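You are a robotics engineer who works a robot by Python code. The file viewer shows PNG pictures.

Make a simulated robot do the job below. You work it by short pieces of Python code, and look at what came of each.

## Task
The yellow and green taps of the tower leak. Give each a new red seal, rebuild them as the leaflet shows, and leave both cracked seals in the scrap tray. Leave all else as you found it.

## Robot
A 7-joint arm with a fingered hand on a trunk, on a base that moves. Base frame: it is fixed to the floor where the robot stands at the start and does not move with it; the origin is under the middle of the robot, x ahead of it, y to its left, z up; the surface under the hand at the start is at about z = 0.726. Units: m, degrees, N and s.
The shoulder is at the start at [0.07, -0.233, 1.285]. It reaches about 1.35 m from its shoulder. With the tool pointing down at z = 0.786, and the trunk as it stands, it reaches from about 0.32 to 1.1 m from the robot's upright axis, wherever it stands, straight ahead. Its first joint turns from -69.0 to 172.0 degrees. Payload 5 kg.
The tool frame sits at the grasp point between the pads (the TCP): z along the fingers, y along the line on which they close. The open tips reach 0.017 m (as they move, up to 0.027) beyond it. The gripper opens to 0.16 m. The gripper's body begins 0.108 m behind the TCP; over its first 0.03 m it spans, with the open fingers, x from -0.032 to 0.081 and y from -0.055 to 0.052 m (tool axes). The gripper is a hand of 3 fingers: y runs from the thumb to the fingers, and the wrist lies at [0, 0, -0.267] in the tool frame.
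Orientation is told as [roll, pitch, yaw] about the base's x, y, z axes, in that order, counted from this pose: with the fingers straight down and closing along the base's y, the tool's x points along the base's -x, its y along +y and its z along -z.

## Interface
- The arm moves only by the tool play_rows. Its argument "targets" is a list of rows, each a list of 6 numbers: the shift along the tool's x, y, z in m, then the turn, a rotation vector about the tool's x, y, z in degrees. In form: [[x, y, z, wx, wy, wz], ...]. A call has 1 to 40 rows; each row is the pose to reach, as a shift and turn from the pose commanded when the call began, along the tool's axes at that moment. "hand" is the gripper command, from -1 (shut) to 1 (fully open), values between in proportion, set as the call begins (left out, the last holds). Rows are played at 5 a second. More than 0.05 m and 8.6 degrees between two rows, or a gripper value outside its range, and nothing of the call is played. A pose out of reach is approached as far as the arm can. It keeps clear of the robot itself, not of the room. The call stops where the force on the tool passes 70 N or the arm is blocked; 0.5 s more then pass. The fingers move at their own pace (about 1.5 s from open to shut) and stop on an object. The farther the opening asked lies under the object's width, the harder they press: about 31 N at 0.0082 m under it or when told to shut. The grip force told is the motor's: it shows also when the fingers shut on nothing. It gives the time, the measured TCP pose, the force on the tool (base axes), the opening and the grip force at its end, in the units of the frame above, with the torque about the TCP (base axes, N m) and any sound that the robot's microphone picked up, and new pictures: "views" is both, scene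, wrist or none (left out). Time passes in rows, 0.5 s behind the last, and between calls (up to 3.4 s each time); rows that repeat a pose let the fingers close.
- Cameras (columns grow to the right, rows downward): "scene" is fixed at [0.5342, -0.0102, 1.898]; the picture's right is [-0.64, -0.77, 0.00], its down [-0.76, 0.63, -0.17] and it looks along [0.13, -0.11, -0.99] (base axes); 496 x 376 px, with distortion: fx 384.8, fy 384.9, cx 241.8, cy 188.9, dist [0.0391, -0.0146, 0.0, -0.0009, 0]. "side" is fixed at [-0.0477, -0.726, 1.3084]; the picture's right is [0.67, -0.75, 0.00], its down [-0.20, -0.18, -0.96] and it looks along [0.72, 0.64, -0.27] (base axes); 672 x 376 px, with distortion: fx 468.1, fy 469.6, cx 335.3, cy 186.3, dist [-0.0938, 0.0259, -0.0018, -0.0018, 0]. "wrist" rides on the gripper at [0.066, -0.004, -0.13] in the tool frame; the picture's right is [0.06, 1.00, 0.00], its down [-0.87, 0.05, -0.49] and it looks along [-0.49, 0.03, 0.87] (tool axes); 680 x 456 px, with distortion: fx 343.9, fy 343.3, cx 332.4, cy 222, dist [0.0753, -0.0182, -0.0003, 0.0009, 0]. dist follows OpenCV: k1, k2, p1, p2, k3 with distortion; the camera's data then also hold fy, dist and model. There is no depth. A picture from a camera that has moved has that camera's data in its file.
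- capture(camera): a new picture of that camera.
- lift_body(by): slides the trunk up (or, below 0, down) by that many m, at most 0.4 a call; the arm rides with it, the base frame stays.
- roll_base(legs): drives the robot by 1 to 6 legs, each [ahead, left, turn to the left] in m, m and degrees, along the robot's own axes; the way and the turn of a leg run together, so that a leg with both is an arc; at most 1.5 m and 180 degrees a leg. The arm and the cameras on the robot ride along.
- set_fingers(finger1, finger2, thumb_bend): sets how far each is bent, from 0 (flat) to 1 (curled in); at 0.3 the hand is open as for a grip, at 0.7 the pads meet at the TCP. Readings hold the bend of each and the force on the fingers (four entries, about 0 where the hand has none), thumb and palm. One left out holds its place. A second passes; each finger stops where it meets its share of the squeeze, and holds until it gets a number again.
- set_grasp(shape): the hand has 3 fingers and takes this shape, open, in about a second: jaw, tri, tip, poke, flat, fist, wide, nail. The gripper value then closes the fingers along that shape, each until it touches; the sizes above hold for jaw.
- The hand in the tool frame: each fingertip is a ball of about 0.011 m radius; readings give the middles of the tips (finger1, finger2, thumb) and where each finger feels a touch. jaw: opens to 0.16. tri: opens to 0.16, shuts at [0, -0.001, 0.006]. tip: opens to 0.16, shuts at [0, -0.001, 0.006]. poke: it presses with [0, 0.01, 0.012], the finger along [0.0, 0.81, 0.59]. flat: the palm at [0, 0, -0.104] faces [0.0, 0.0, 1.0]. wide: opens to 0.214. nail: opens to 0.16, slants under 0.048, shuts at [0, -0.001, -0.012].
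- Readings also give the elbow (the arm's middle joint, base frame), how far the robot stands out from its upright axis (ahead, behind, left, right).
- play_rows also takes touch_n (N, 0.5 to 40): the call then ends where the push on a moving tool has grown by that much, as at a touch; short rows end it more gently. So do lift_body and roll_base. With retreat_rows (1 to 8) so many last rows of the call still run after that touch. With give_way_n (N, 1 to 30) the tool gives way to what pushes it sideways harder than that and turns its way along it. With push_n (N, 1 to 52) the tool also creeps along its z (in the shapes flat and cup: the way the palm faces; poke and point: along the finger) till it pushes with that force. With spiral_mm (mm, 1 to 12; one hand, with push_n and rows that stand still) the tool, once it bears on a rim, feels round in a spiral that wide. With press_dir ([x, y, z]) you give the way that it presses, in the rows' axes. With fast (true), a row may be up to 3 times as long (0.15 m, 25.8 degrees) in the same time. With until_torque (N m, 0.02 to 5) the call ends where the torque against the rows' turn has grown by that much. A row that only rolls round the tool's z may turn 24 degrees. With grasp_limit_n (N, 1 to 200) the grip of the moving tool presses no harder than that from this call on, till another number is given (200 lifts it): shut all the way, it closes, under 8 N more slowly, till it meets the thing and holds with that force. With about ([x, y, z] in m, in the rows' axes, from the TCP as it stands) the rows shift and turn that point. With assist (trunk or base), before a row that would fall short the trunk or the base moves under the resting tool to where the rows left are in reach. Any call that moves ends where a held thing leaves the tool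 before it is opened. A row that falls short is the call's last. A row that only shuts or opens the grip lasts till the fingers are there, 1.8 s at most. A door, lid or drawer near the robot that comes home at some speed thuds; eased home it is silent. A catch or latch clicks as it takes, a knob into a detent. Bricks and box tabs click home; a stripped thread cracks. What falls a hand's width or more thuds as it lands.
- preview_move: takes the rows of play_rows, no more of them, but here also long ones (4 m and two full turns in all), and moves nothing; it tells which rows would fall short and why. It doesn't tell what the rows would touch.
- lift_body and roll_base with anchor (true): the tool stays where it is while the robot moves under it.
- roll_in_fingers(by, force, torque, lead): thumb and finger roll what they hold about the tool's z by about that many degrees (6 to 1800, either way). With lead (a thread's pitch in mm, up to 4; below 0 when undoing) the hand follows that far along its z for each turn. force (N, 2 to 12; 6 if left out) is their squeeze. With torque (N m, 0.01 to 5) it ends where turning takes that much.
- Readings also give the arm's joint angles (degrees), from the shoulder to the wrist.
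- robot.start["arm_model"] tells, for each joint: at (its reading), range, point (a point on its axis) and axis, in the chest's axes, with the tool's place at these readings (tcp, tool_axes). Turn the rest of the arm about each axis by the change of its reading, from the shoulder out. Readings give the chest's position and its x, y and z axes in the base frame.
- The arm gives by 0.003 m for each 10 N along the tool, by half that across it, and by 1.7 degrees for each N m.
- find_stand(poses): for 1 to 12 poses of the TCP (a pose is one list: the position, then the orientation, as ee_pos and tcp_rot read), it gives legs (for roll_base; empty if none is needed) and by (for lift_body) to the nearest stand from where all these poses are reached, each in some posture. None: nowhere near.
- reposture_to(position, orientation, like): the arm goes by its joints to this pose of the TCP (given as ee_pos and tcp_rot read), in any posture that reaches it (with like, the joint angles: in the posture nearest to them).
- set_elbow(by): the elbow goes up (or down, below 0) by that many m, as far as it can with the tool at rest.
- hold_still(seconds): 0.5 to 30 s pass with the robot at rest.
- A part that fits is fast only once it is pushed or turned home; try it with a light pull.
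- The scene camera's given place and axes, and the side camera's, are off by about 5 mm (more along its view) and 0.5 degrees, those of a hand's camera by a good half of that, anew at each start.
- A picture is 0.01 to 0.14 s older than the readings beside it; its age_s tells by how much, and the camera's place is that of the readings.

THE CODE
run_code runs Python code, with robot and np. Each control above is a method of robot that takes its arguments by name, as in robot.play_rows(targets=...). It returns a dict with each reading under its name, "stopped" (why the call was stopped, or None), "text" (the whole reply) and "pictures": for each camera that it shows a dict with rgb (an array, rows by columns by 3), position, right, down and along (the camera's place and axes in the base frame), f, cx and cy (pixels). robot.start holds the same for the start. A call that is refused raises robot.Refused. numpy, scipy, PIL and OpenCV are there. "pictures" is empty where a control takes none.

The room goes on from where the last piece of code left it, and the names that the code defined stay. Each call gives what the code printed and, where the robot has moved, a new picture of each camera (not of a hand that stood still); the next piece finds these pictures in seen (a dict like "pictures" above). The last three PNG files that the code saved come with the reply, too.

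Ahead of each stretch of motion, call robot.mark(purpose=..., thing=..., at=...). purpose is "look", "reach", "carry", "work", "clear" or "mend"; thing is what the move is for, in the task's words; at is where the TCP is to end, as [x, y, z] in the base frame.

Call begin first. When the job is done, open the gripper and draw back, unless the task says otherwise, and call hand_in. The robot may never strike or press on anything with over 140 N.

Request:
begin()

```text
The code runs in /workdir/runs/start0.
time: 0.0
ee_pos: [0.6556, -0.2276, 1.1756]
tcp_rot: [0.1, 0.0, 0.0]
contact_force: [0.6, 0.3, -0.3]
torque: [0.01, 0.01, -0.03]
gripper_width: 0.16
finger_force: 0.1
shape: jaw
bend: [0.3, 0.3, 0.3]
finger forces: [0.0, 0.0, 0.0, 0.1, 0.0, 0.0]
fingertips: [[0.015, 0.0897, 0.0079], [-0.0145, 0.0898, 0.0069], [0.0005, -0.0916, 0.0055]]
joint angles: [129.4, 42.5, -110.7, 116.9, -83.7, 28.1, 70.7]
elbow: [0.4138, -0.5858, 1.554]
trunk travel left (down, up): [-0.675, 0.265]
robot x, y, heading: [-0.0015, 0.0003, -0.0]
stands out: [0.717, 0.28, 0.28, 0.684]
chest position: [0.0042, -0.0053, 1.2834]
chest axes: [[1.0, 0.0, -0.004], [0.0, 1.0, 0.0041], [0.004, -0.0041, 1.0]]
at 0 s; pictures: scene, wrist, side
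```

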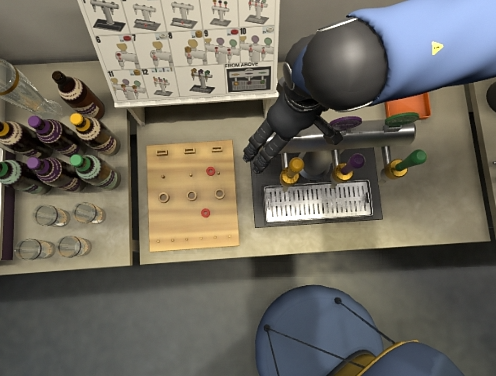

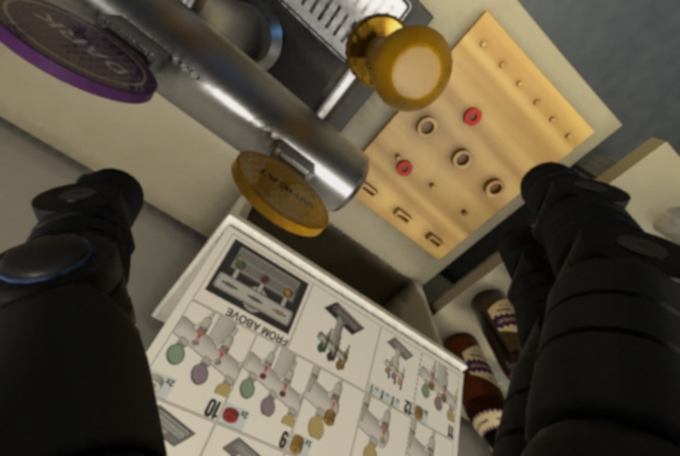

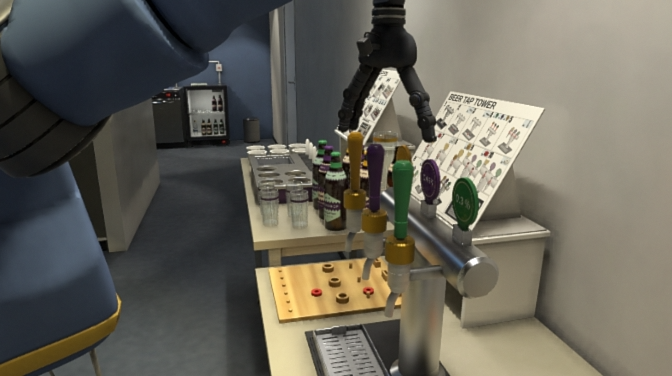

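```python
from PIL import Image
import cv2, json
s=robot.start
print(s.keys())
print(s['text'])
print(s['arm_model'])
for k,p in s['pictures'].items():
    print(k,{a:b for a,b in p.items() if a!='rgb'})
def up(img,box,sc,name):
    im=Image.fromarray(img).crop(box)
    im=im.resize((int(im.width*sc),int(im.height*sc)),Image.LANCZOS); im.save(name)
P=s['pictures']
up(P['scene']['rgb'],(60,0,460,270),3.5,'a.png')
up(P['wrist']['rgb'],(130,200,500,456),3.5,'b.png')
up(P['side']['rgb'],(250,60,600,376),3.5,'c.png')
```

```text
dict_keys(['stopped', 'text', 'time', 'ee_pos', 'tcp_rot', 'contact_force', 'torque', 'gripper_width', 'finger_force', 'shape', 'bend', 'finger forces', 'fingertips', 'joint angles', 'elbow', 'trunk travel left (down, up)', 'robot x, y, heading', 'stands out', 'chest position', 'chest axes', 'pictures', 'arm_model'])
time: 0.0
ee_pos: [0.6556, -0.2276, 1.1756]
tcp_rot: [0.1, 0.0, 0.0]
contact_force: [0.6, 0.3, -0.3]
torque: [0.01, 0.01, -0.03]
gripper_width: 0.16
finger_force: 0.1
shape: jaw
bend: [0.3, 0.3, 0.3]
finger forces: [0.0, 0.0, 0.0, 0.1, 0.0, 0.0]
fingertips: [[0.015, 0.0897, 0.0079], [-0.0145, 0.0898, 0.0069], [0.0005, -0.0916, 0.0055]]
joint angles: [129.4, 42.5, -110.7, 116.9, -83.7, 28.1, 70.7]
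elbow: [0.4138, -0.5858, 1.554]
trunk travel left (down, up): [-0.675, 0.265]
robot x, y, heading: [-0.0015, 0.0003, -0.0]
stands out: [0.717, 0.28, 0.28, 0.684]
chest position: [0.0042, -0.0053, 1.2834]
chest axes: [[1.0, 0.0, -0.004], [0.0, 1.0, 0.0041], [0.004, -0.0041, 1.0]]
{'at': [129.36, 42.48, -110.71, 116.88, -83.71, 28.11, 70.71], 'range': [[-66.0, 170.0], [-23.0, 147.0], [-147.0, 147.0], [2.0, 144.0], [-84.0, 84.0], [-115.0, 115.0], [-172.0, 172.0]], 'point': [[0.0649, -0.14, 0.0014], [0.0649, -0.228, 0.0017], [0.1607, -0.3414, 0.0814], [0.411, -0.5801, 0.272], [0.6026, -0.2006, 0.2475], [0.6451, -0.2159, 0.1648], [0.6455, -0.2163, 0.1098]], 'axis': [[0.0, -1.0, 0.0041], [0.6372, -0.0031, -0.7707], [0.5684, -0.6734, 0.4727], [-0.412, 0.2643, 0.872], [0.829, -0.2885, 0.4791], [0.3308, 0.9437, -0.0042], [0.0072, -0.0069, -1.0]], 'slides': [False, False, False, False, False, False, False], 'tcp': [0.647, -0.2178, -0.1019], 'tool_axes': [[-1.0, 0.0005, -0.0072], [0.0005, 1.0, -0.0069], [0.0072, -0.0069, -1.0]]}
scene {'position': array([ 0.5342, -0.0102,  1.898 ]), 'right': array([-0.6374, -0.7706,  0.    ]), 'down': array([-0.7599,  0.6285, -0.1658]), 'along': array([ 0.1278, -0.1057, -0.9862]), 'f': 384.8, 'cx': 241.8, 'cy': 188.9, 'fy': 384.9, 'dist': array([ 0.0391, -0.0146,  0.    , -0.0009,  0.    ]), 'model': 'radial', 'age_s': 0.093}
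wrist {'position': array([ 0.5904, -0.2319,  1.3038]), 'right': array([-0.0615,  0.9981,  0.001 ]), 'down': array([0.8687, 0.0531, 0.4924]), 'along': array([ 0.4914,  0.0311, -0.8704]), 'f': 343.9, 'cx': 332.4, 'cy': 222.0, 'fy': 343.3, 'dist': array([ 0.0753, -0.0182, -0.0003,  0.0009,  0.    ]), 'model': 'radial', 'age_s': 0.09}
side {'position': array([-0.0477, -0.726 ,  1.3084]), 'right': array([ 0.6665, -0.7455,  0.    ]), 'down': array([-0.2049, -0.1832, -0.9615]), 'along': array([ 0.7168,  0.6409, -0.2749]), 'f': 468.1, 'cx': 335.3, 'cy': 186.3, 'fy': 469.6, 'dist': array([-0.0938,  0.0259, -0.0018, -0.0018,  0.    ]), 'model': 'radial', 'age_s': 0.109}
at 0 s; pictures: a.png, b.png, c.png
```

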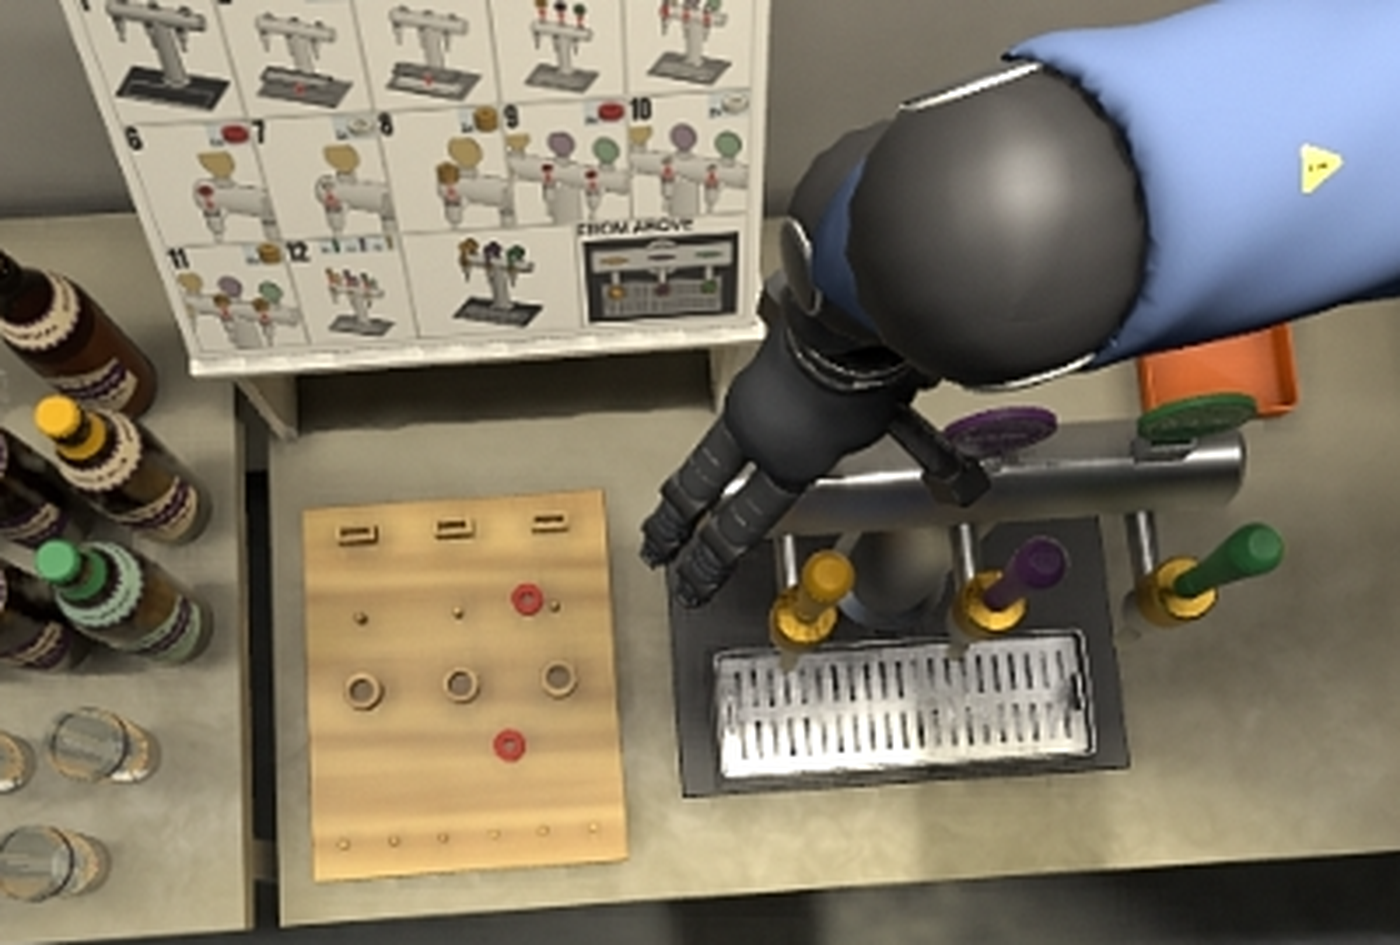

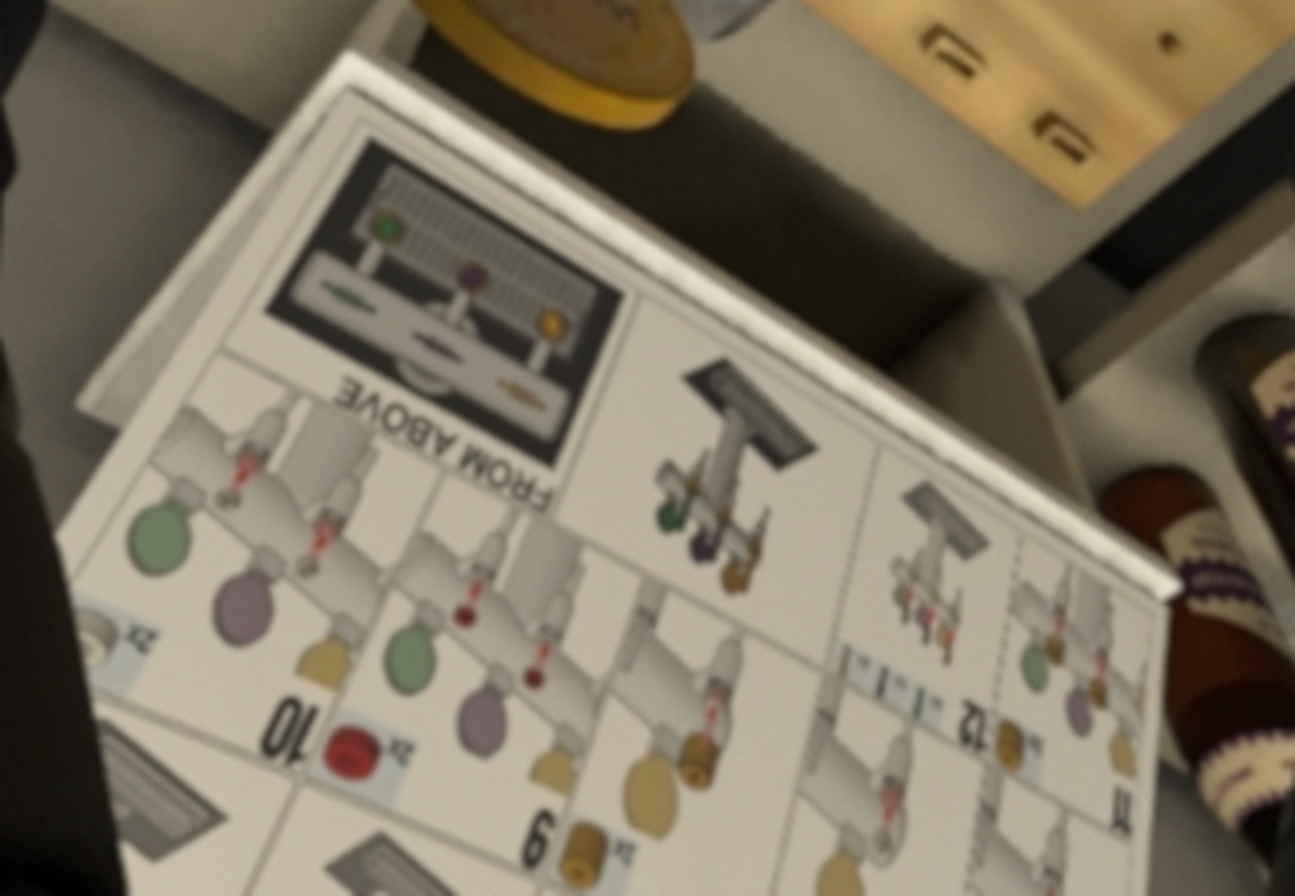

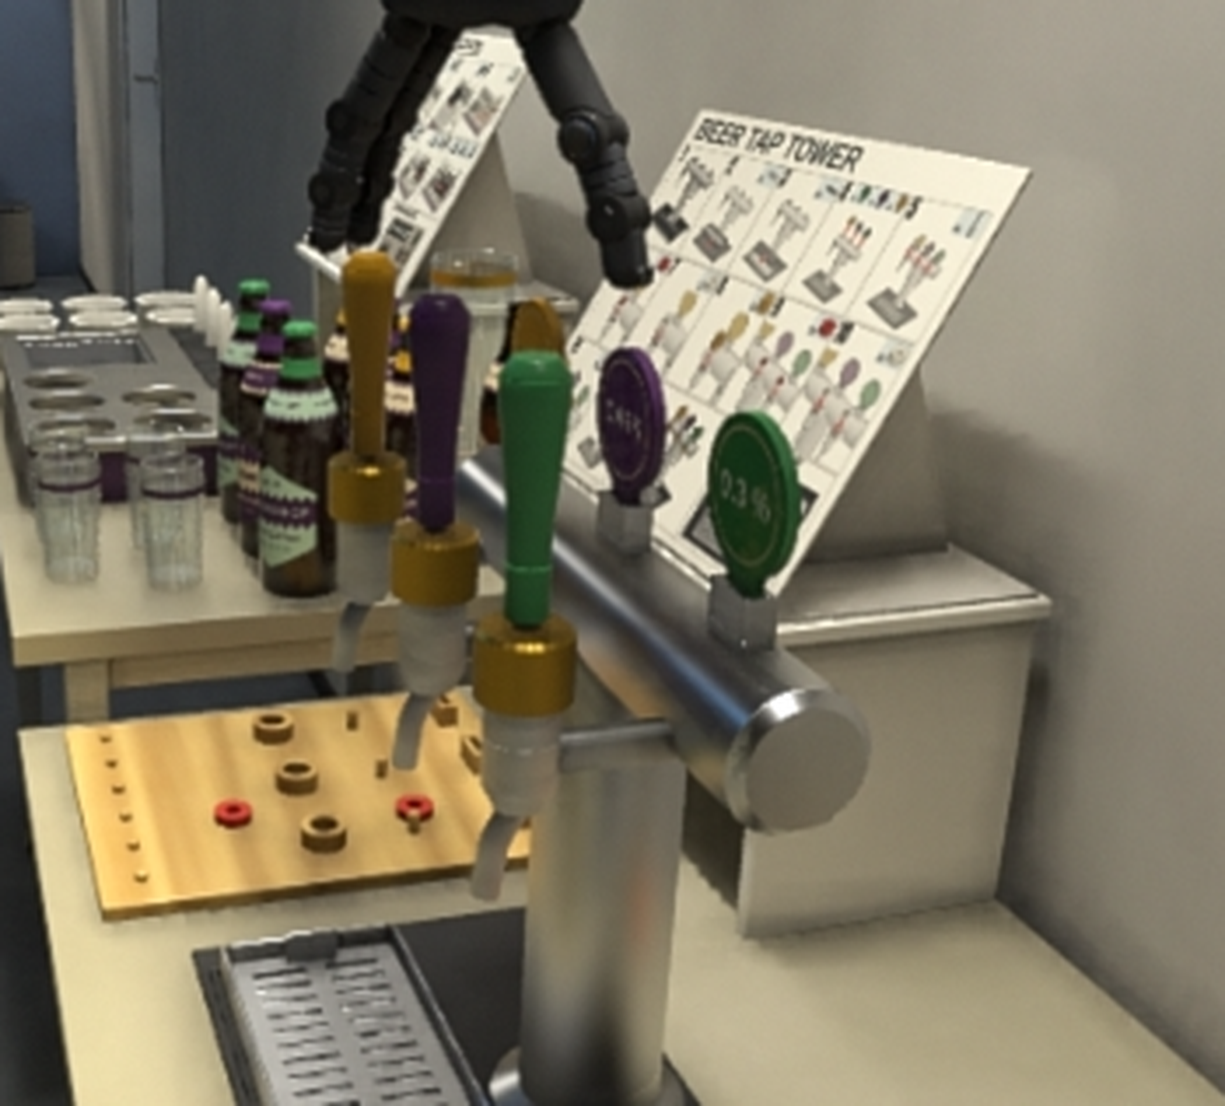

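```python
from scipy.spatial.transform import Rotation as Rot
def Kof(p): return np.array([[p['f'],0,p['cx']],[0,p.get('fy',p['f']),p['cy']],[0,0,1.]])
def Rof(p): return np.array([p['right'],p['down'],p['along']],float)
def ray(p,u,v):
    x=cv2.undistortPoints(np.array([[[u,v]]],float),Kof(p),np.array(p['dist'],float))[0,0]
    d=Rof(p).T@np.array([x[0],x[1],1.]); return np.array(p['position'],float),d/np.linalg.norm(d)
def proj(p,X):
    X=np.atleast_2d(np.array(X,float)); Xc=(X-p['position'])@Rof(p).T
    uv,_=cv2.projectPoints(Xc,np.zeros(3),np.zeros(3),Kof(p),np.array(p['dist'],float)); return uv[:,0,:]
def onz(p,u,v,z):
    o,d=ray(p,u,v); return o+d*(z-o[2])/d[2]
def tri(*obs):
    A=np.zeros((3,3));b=np.zeros(3);R=[]
    for p,u,v in obs:
        o,d=ray(p,u,v); M=np.eye(3)-np.outer(d,d);A+=M;b+=M@o;R.append((o,M))
    X=np.linalg.solve(A,b); return X,[round(float(np.linalg.norm(M@(X-o))),4) for o,M in R]
def grid(img,box,sc,name,step=10,gamma=1.0):
    a=img
    if gamma!=1: a=(255*(a/255.)**gamma).astype(np.uint8)
    im=Image.fromarray(a).crop(box); im=im.resize((int(im.width*sc),int(im.height*sc)),Image.BICUBIC)
    a=np.array(im).copy()
    if step:
      for x in range((box[0]//step+1)*step,box[2],step):
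        X=int((x+.5-box[0])*sc); cv2.line(a,(X,0),(X,8),(0,255,255),1); cv2.putText(a,str(x),(X-12,20),0,.38,(0,255,255),1)
        for y in range((box[1]//step+1)*step,box[3],step):
            Y=int((y+.5-box[1])*sc); cv2.circle(a,(X,Y),1,(0,255,255),-1)
      for y in range((box[1]//step+1)*step,box[3],step):
        Y=int((y+.5-box[1])*sc); cv2.line(a,(0,Y),(8,Y),(0,255,255),1); cv2.putText(a,str(y),(10,Y+4),0,.38,(0,255,255),1)
    Image.fromarray(a).save(name)
S0,W0,D0=P['scene'],P['wrist'],P['side']
c=[robot.capture(camera='side') for i in range(2)]
print(c[0].keys())
print(np.abs(c[0]['pictures']['side']['rgb'].astype(int)-c[1]['pictures']['side']['rgb']).mean())
grid(S0['rgb'],(270,120,440,200),8,'a.png')
grid(D0['rgb'],(325,120,445,330),6,'b.png')
grid(W0['rgb'],(300,0,600,270),4.5,'c.png',20)
```

```text
dict_keys(['stopped', 'text', 'taken', 'pictures'])
0.8494622804795677
at 0 s; pictures: a.png, b.png, c.png
```

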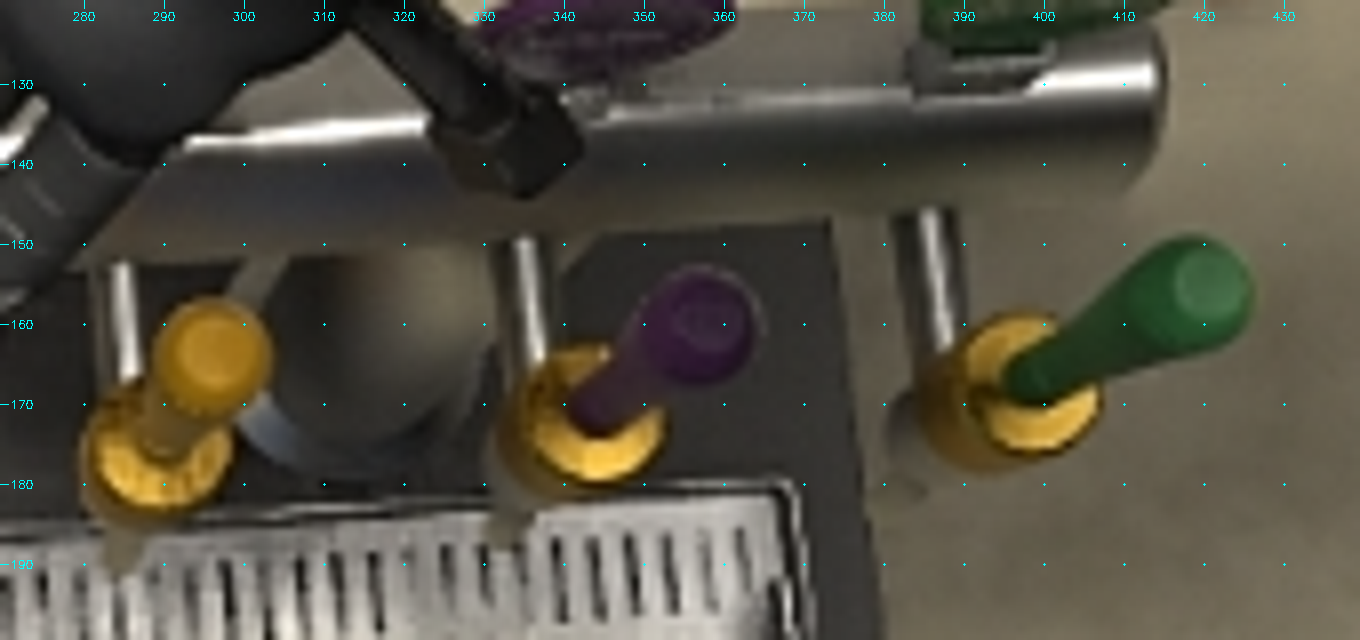

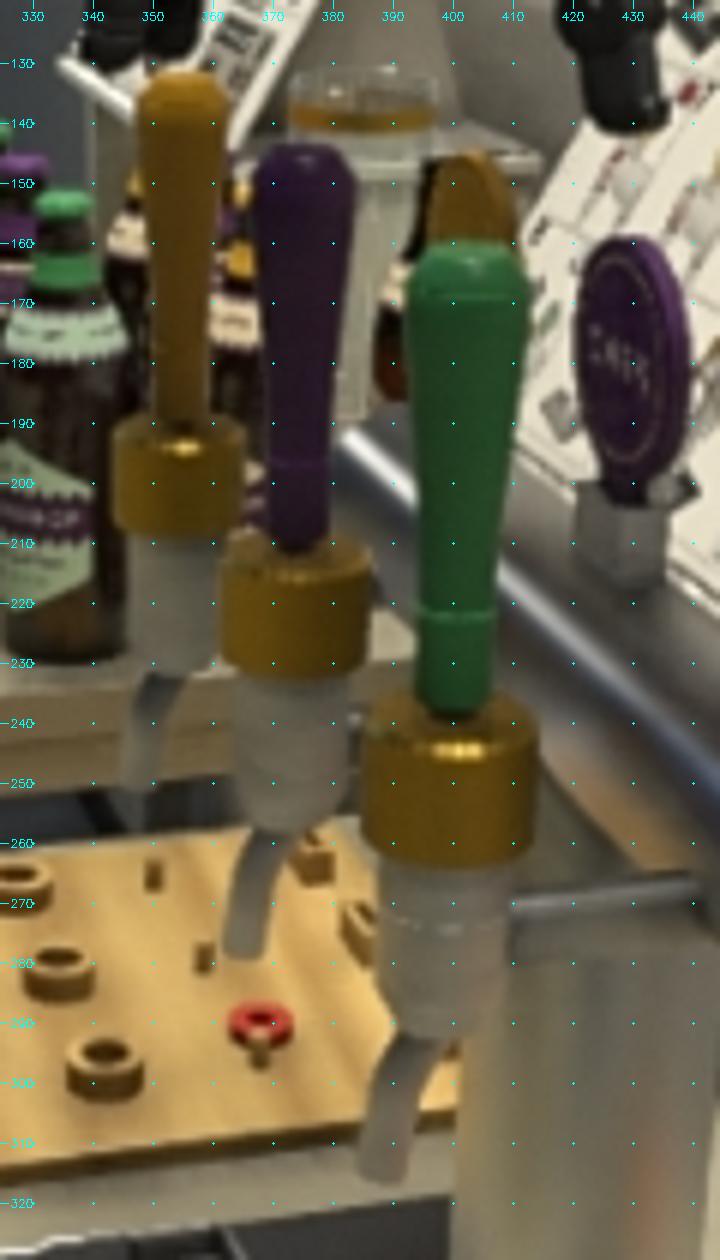

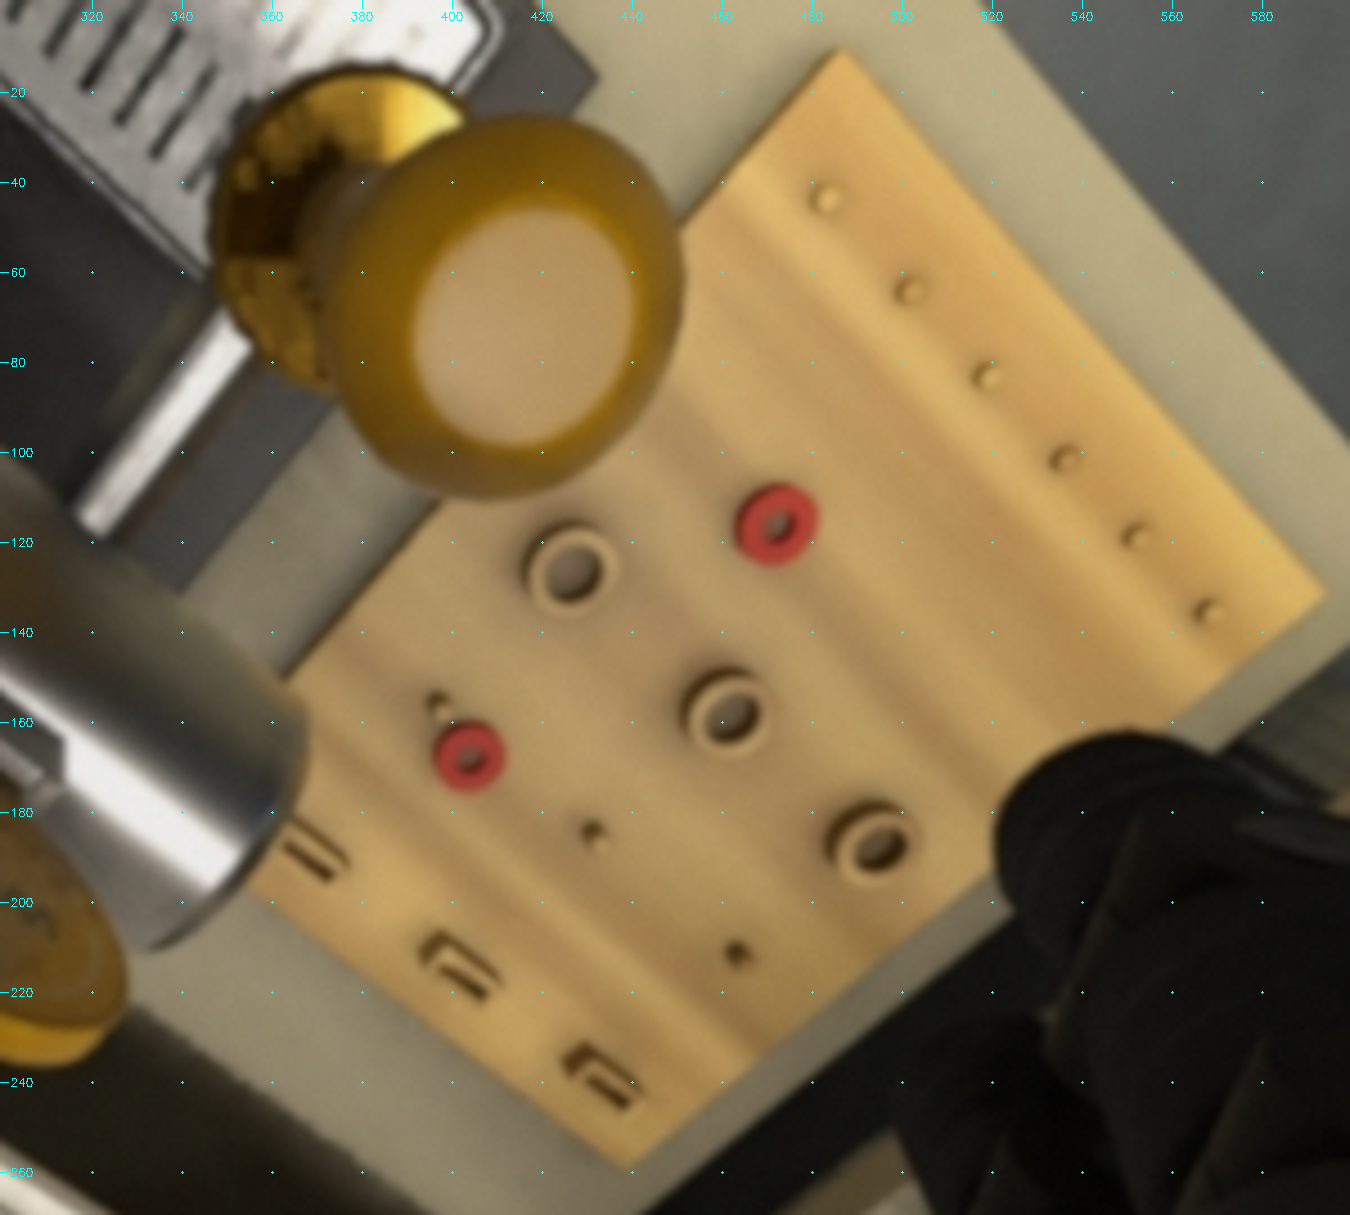

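```python
np.set_printoptions(precision=4,suppress=True,linewidth=160)
def avg(cam,n=12):
    L=[robot.capture(camera=cam)['pictures'][cam] for i in range(n)]
    p=dict(L[-1]); p['rgb']=np.clip(np.mean([l['rgb'].astype(float) for l in L],0)+.5,0,255).astype(np.uint8); return p
S0=avg('scene',6);W0=avg('wrist',6);D0=avg('side',6)
print('Ytop',tri((S0,296.5,163.7),(D0,355,132.3),(W0,416,72)))
print('Ptop',tri((S0,358,159.7),(D0,375.3,145)))
print('Gtop',tri((S0,420.3,155.3),(D0,402.5,162.3)))
print('Ycol',tri((S0,290,175),(D0,354.5,191.3),(W0,379,50)))
print('Pcol',tri((S0,344,171),(D0,374.3,211.3)))
print('Gcol',tri((S0,398.3,167.3),(D0,400,238.5)))
print('seal1',tri((S0,210.5,171),(D0,368,289.3),(W0,404,167.5)))
print('seal2',tri((S0,205.5,212.7),(D0,316.5,291.5),(W0,472,116)))
print('ring1',tri((S0,219.5,193.5),(D0,342,295),(W0,427,126.5)))
print('ring2',tri((S0,191.5,195.3),(D0,334.3,279.5),(W0,461,158.5)))
print('ring3',tri((S0,163.5,197.3),(D0,327,266),(W0,494.5,187.5)))
grid(S0['rgb'],(70,0,290,115),6,'a.png',0)
grid(D0['rgb'],(405,85,555,235),8,'b.png',0)
grid(S0['rgb'],(135,130,255,260),8,'c.png',10)
```

```text
Ytop (array([ 0.5998, -0.1999,  1.1708]), [0.0016, 0.004, 0.0038])
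Ptop (array([ 0.5282, -0.2966,  1.1708]), [0.0017, 0.0017])
Gtop (array([ 0.4583, -0.3943,  1.1706]), [0.0018, 0.0018])
Ycol (array([ 0.5993, -0.2005,  1.061 ]), [0.0018, 0.0039, 0.0036])
Pcol (array([ 0.528 , -0.2981,  1.0628]), [0.0019, 0.0019])
Gcol (array([ 0.4583, -0.3954,  1.0635]), [0.0017, 0.0017])
seal1 (array([ 0.7881, -0.0944,  0.7445]), [0.0012, 0.0047, 0.0044])
seal2 (array([ 0.6989, -0.0021,  0.7406]), [0.0017, 0.0045, 0.0045])
ring1 (array([ 0.7161, -0.0712,  0.7496]), [0.0016, 0.0047, 0.0047])
ring2 (array([ 0.7655, -0.0031,  0.7483]), [0.0011, 0.0056, 0.0055])
ring3 (array([0.8142, 0.0665, 0.7473]), [0.0018, 0.0064, 0.0054])
at 0 s; pictures: a.png, b.png, c.png
```

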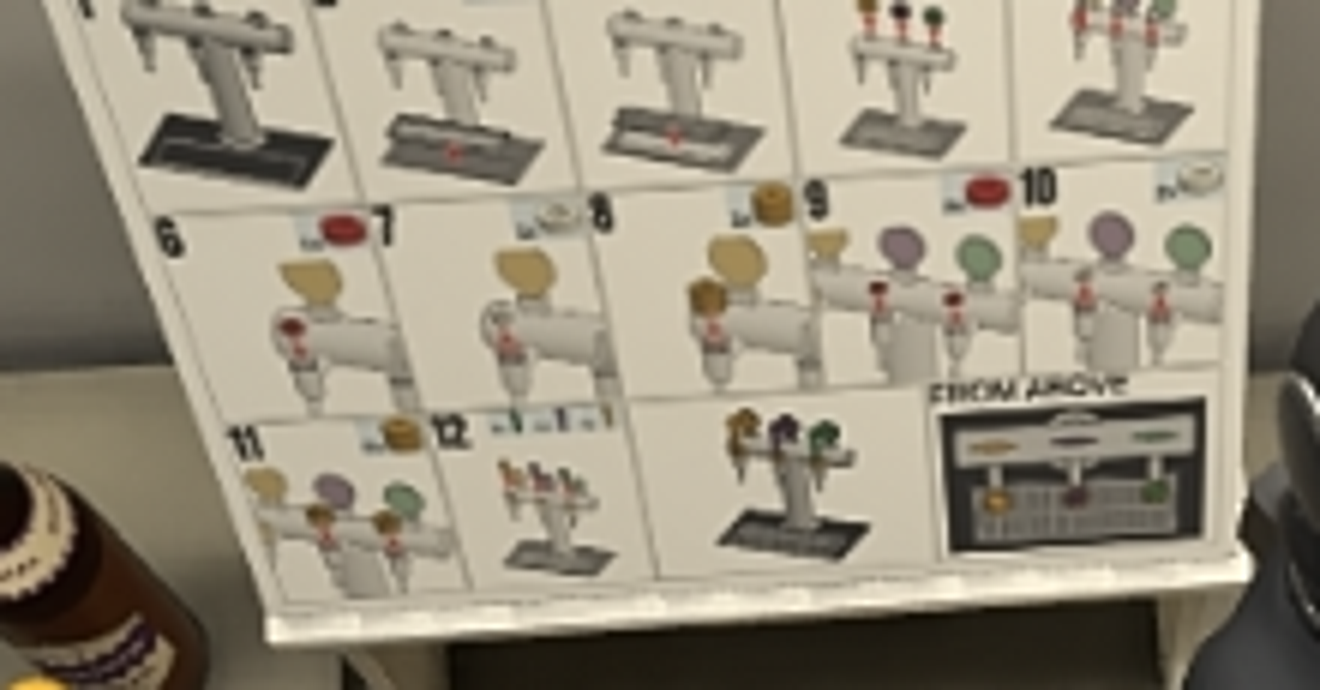

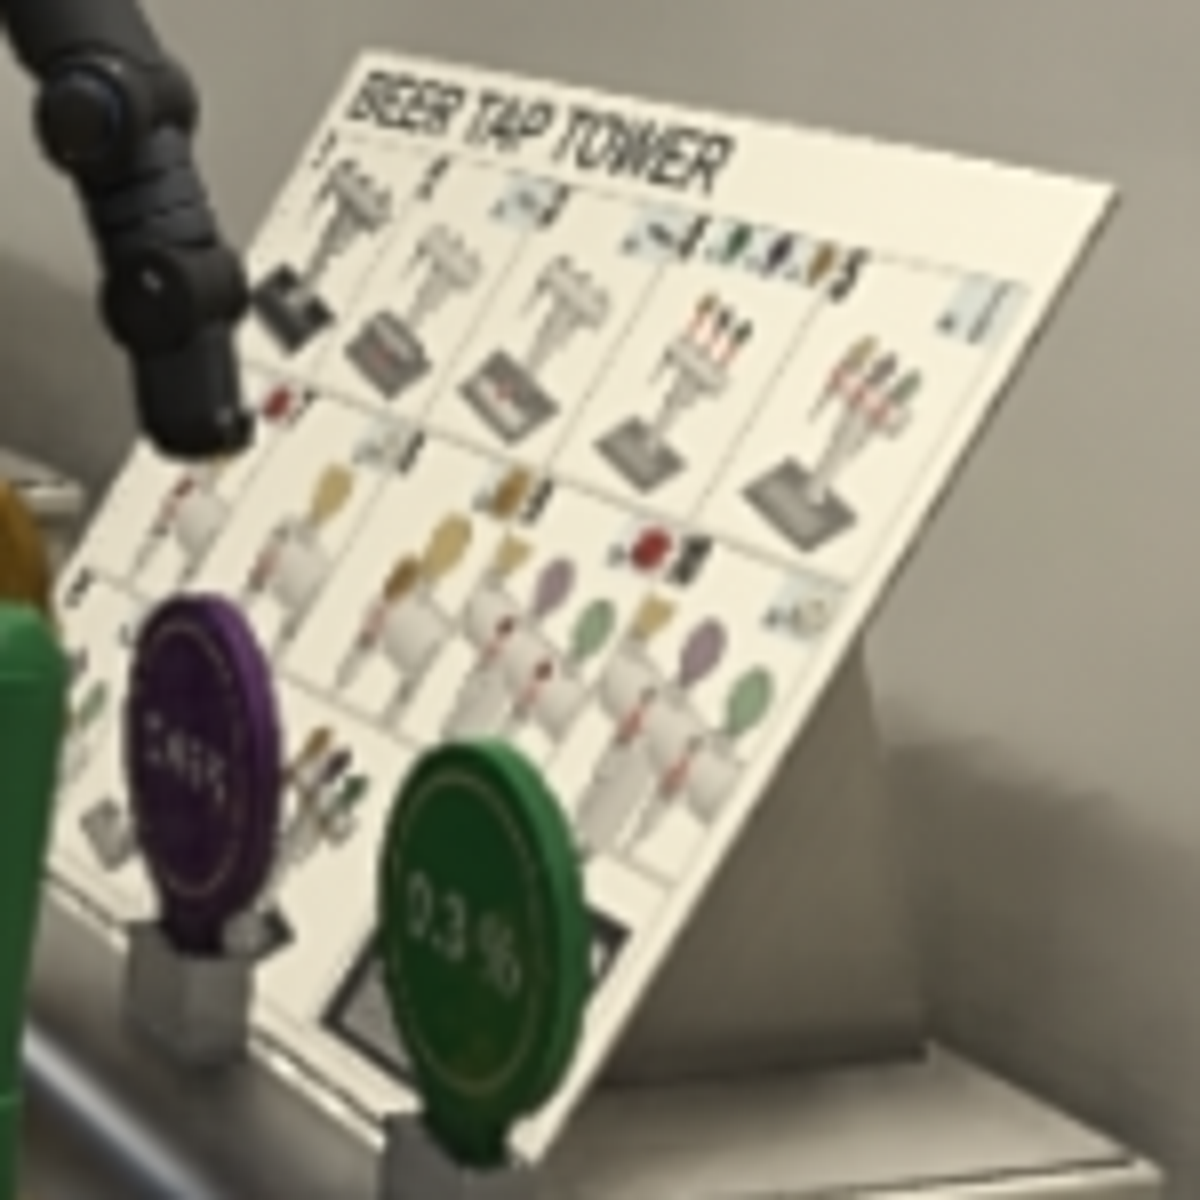

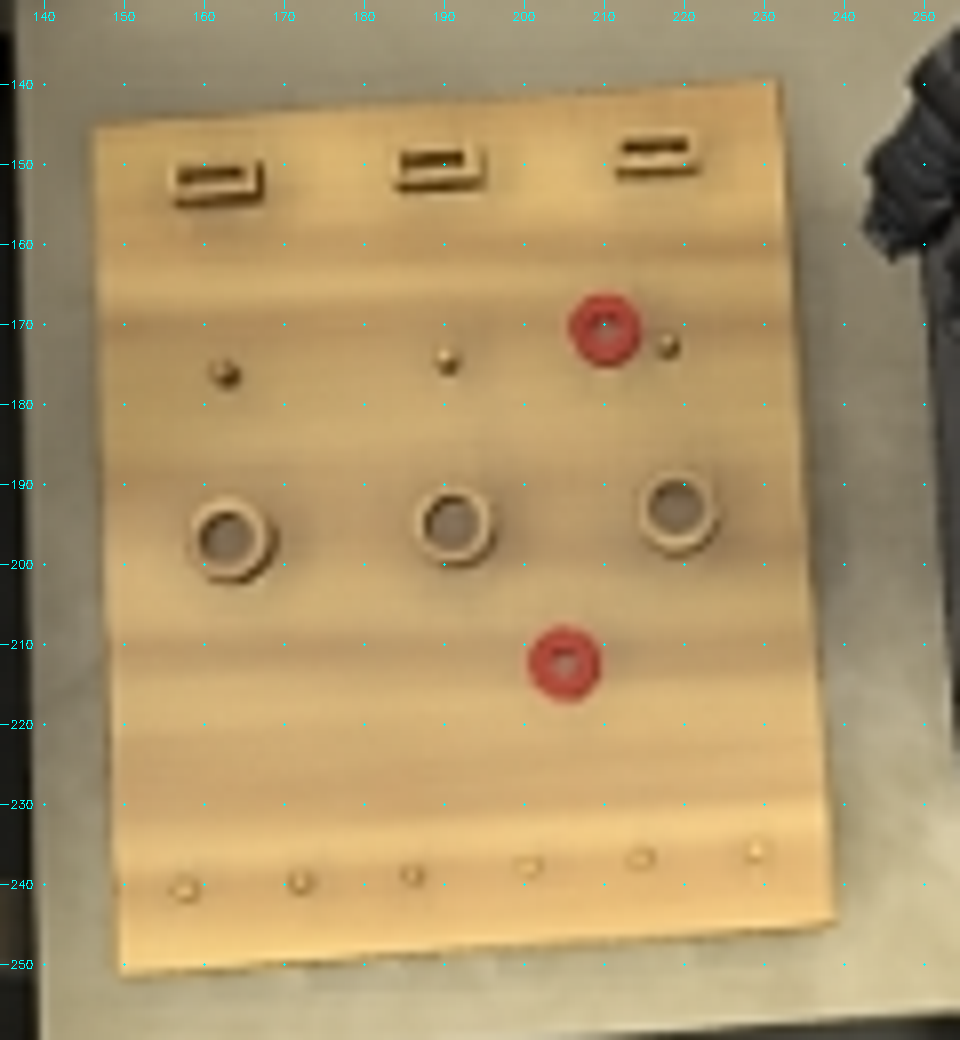

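```python
def undist(p,sc=1):
    K=Kof(p); return cv2.undistort(p['rgb'],K,np.array(p['dist'],float))
im=Image.fromarray(W0['rgb']).crop((140,260,470,456)).resize((330*5,196*5),Image.BICUBIC)
a=np.array(im).astype(float)
b=cv2.GaussianBlur(a,(0,0),7); a=np.clip((a+1.5*(a-b))*1.25,0,255).astype(np.uint8)
Image.fromarray(a).rotate(200,expand=True,resample=Image.BICUBIC).save('a.png')
a=np.array(Image.fromarray(S0['rgb']).crop((90,25,280,105)).resize((190*9,80*9),Image.LANCZOS)); Image.fromarray(a).save('b.png')
for nm,uv in dict(tray1=(386,101),tray2=(428,93),tray3=(430,117),tray4=(389,120)).items(): print(nm,onz(S0,*uv,0.75))
grid(S0['rgb'],(360,70,496,200),8,'c.png',10)
```

```text
tray1 [ 0.6102 -0.6582  0.75  ]
tray2 [ 0.5459 -0.7759  0.75  ]
tray3 [ 0.4853 -0.7262  0.75  ]
tray4 [ 0.5588 -0.6231  0.75  ]
at 0 s; pictures: a.png, b.png, c.png
```

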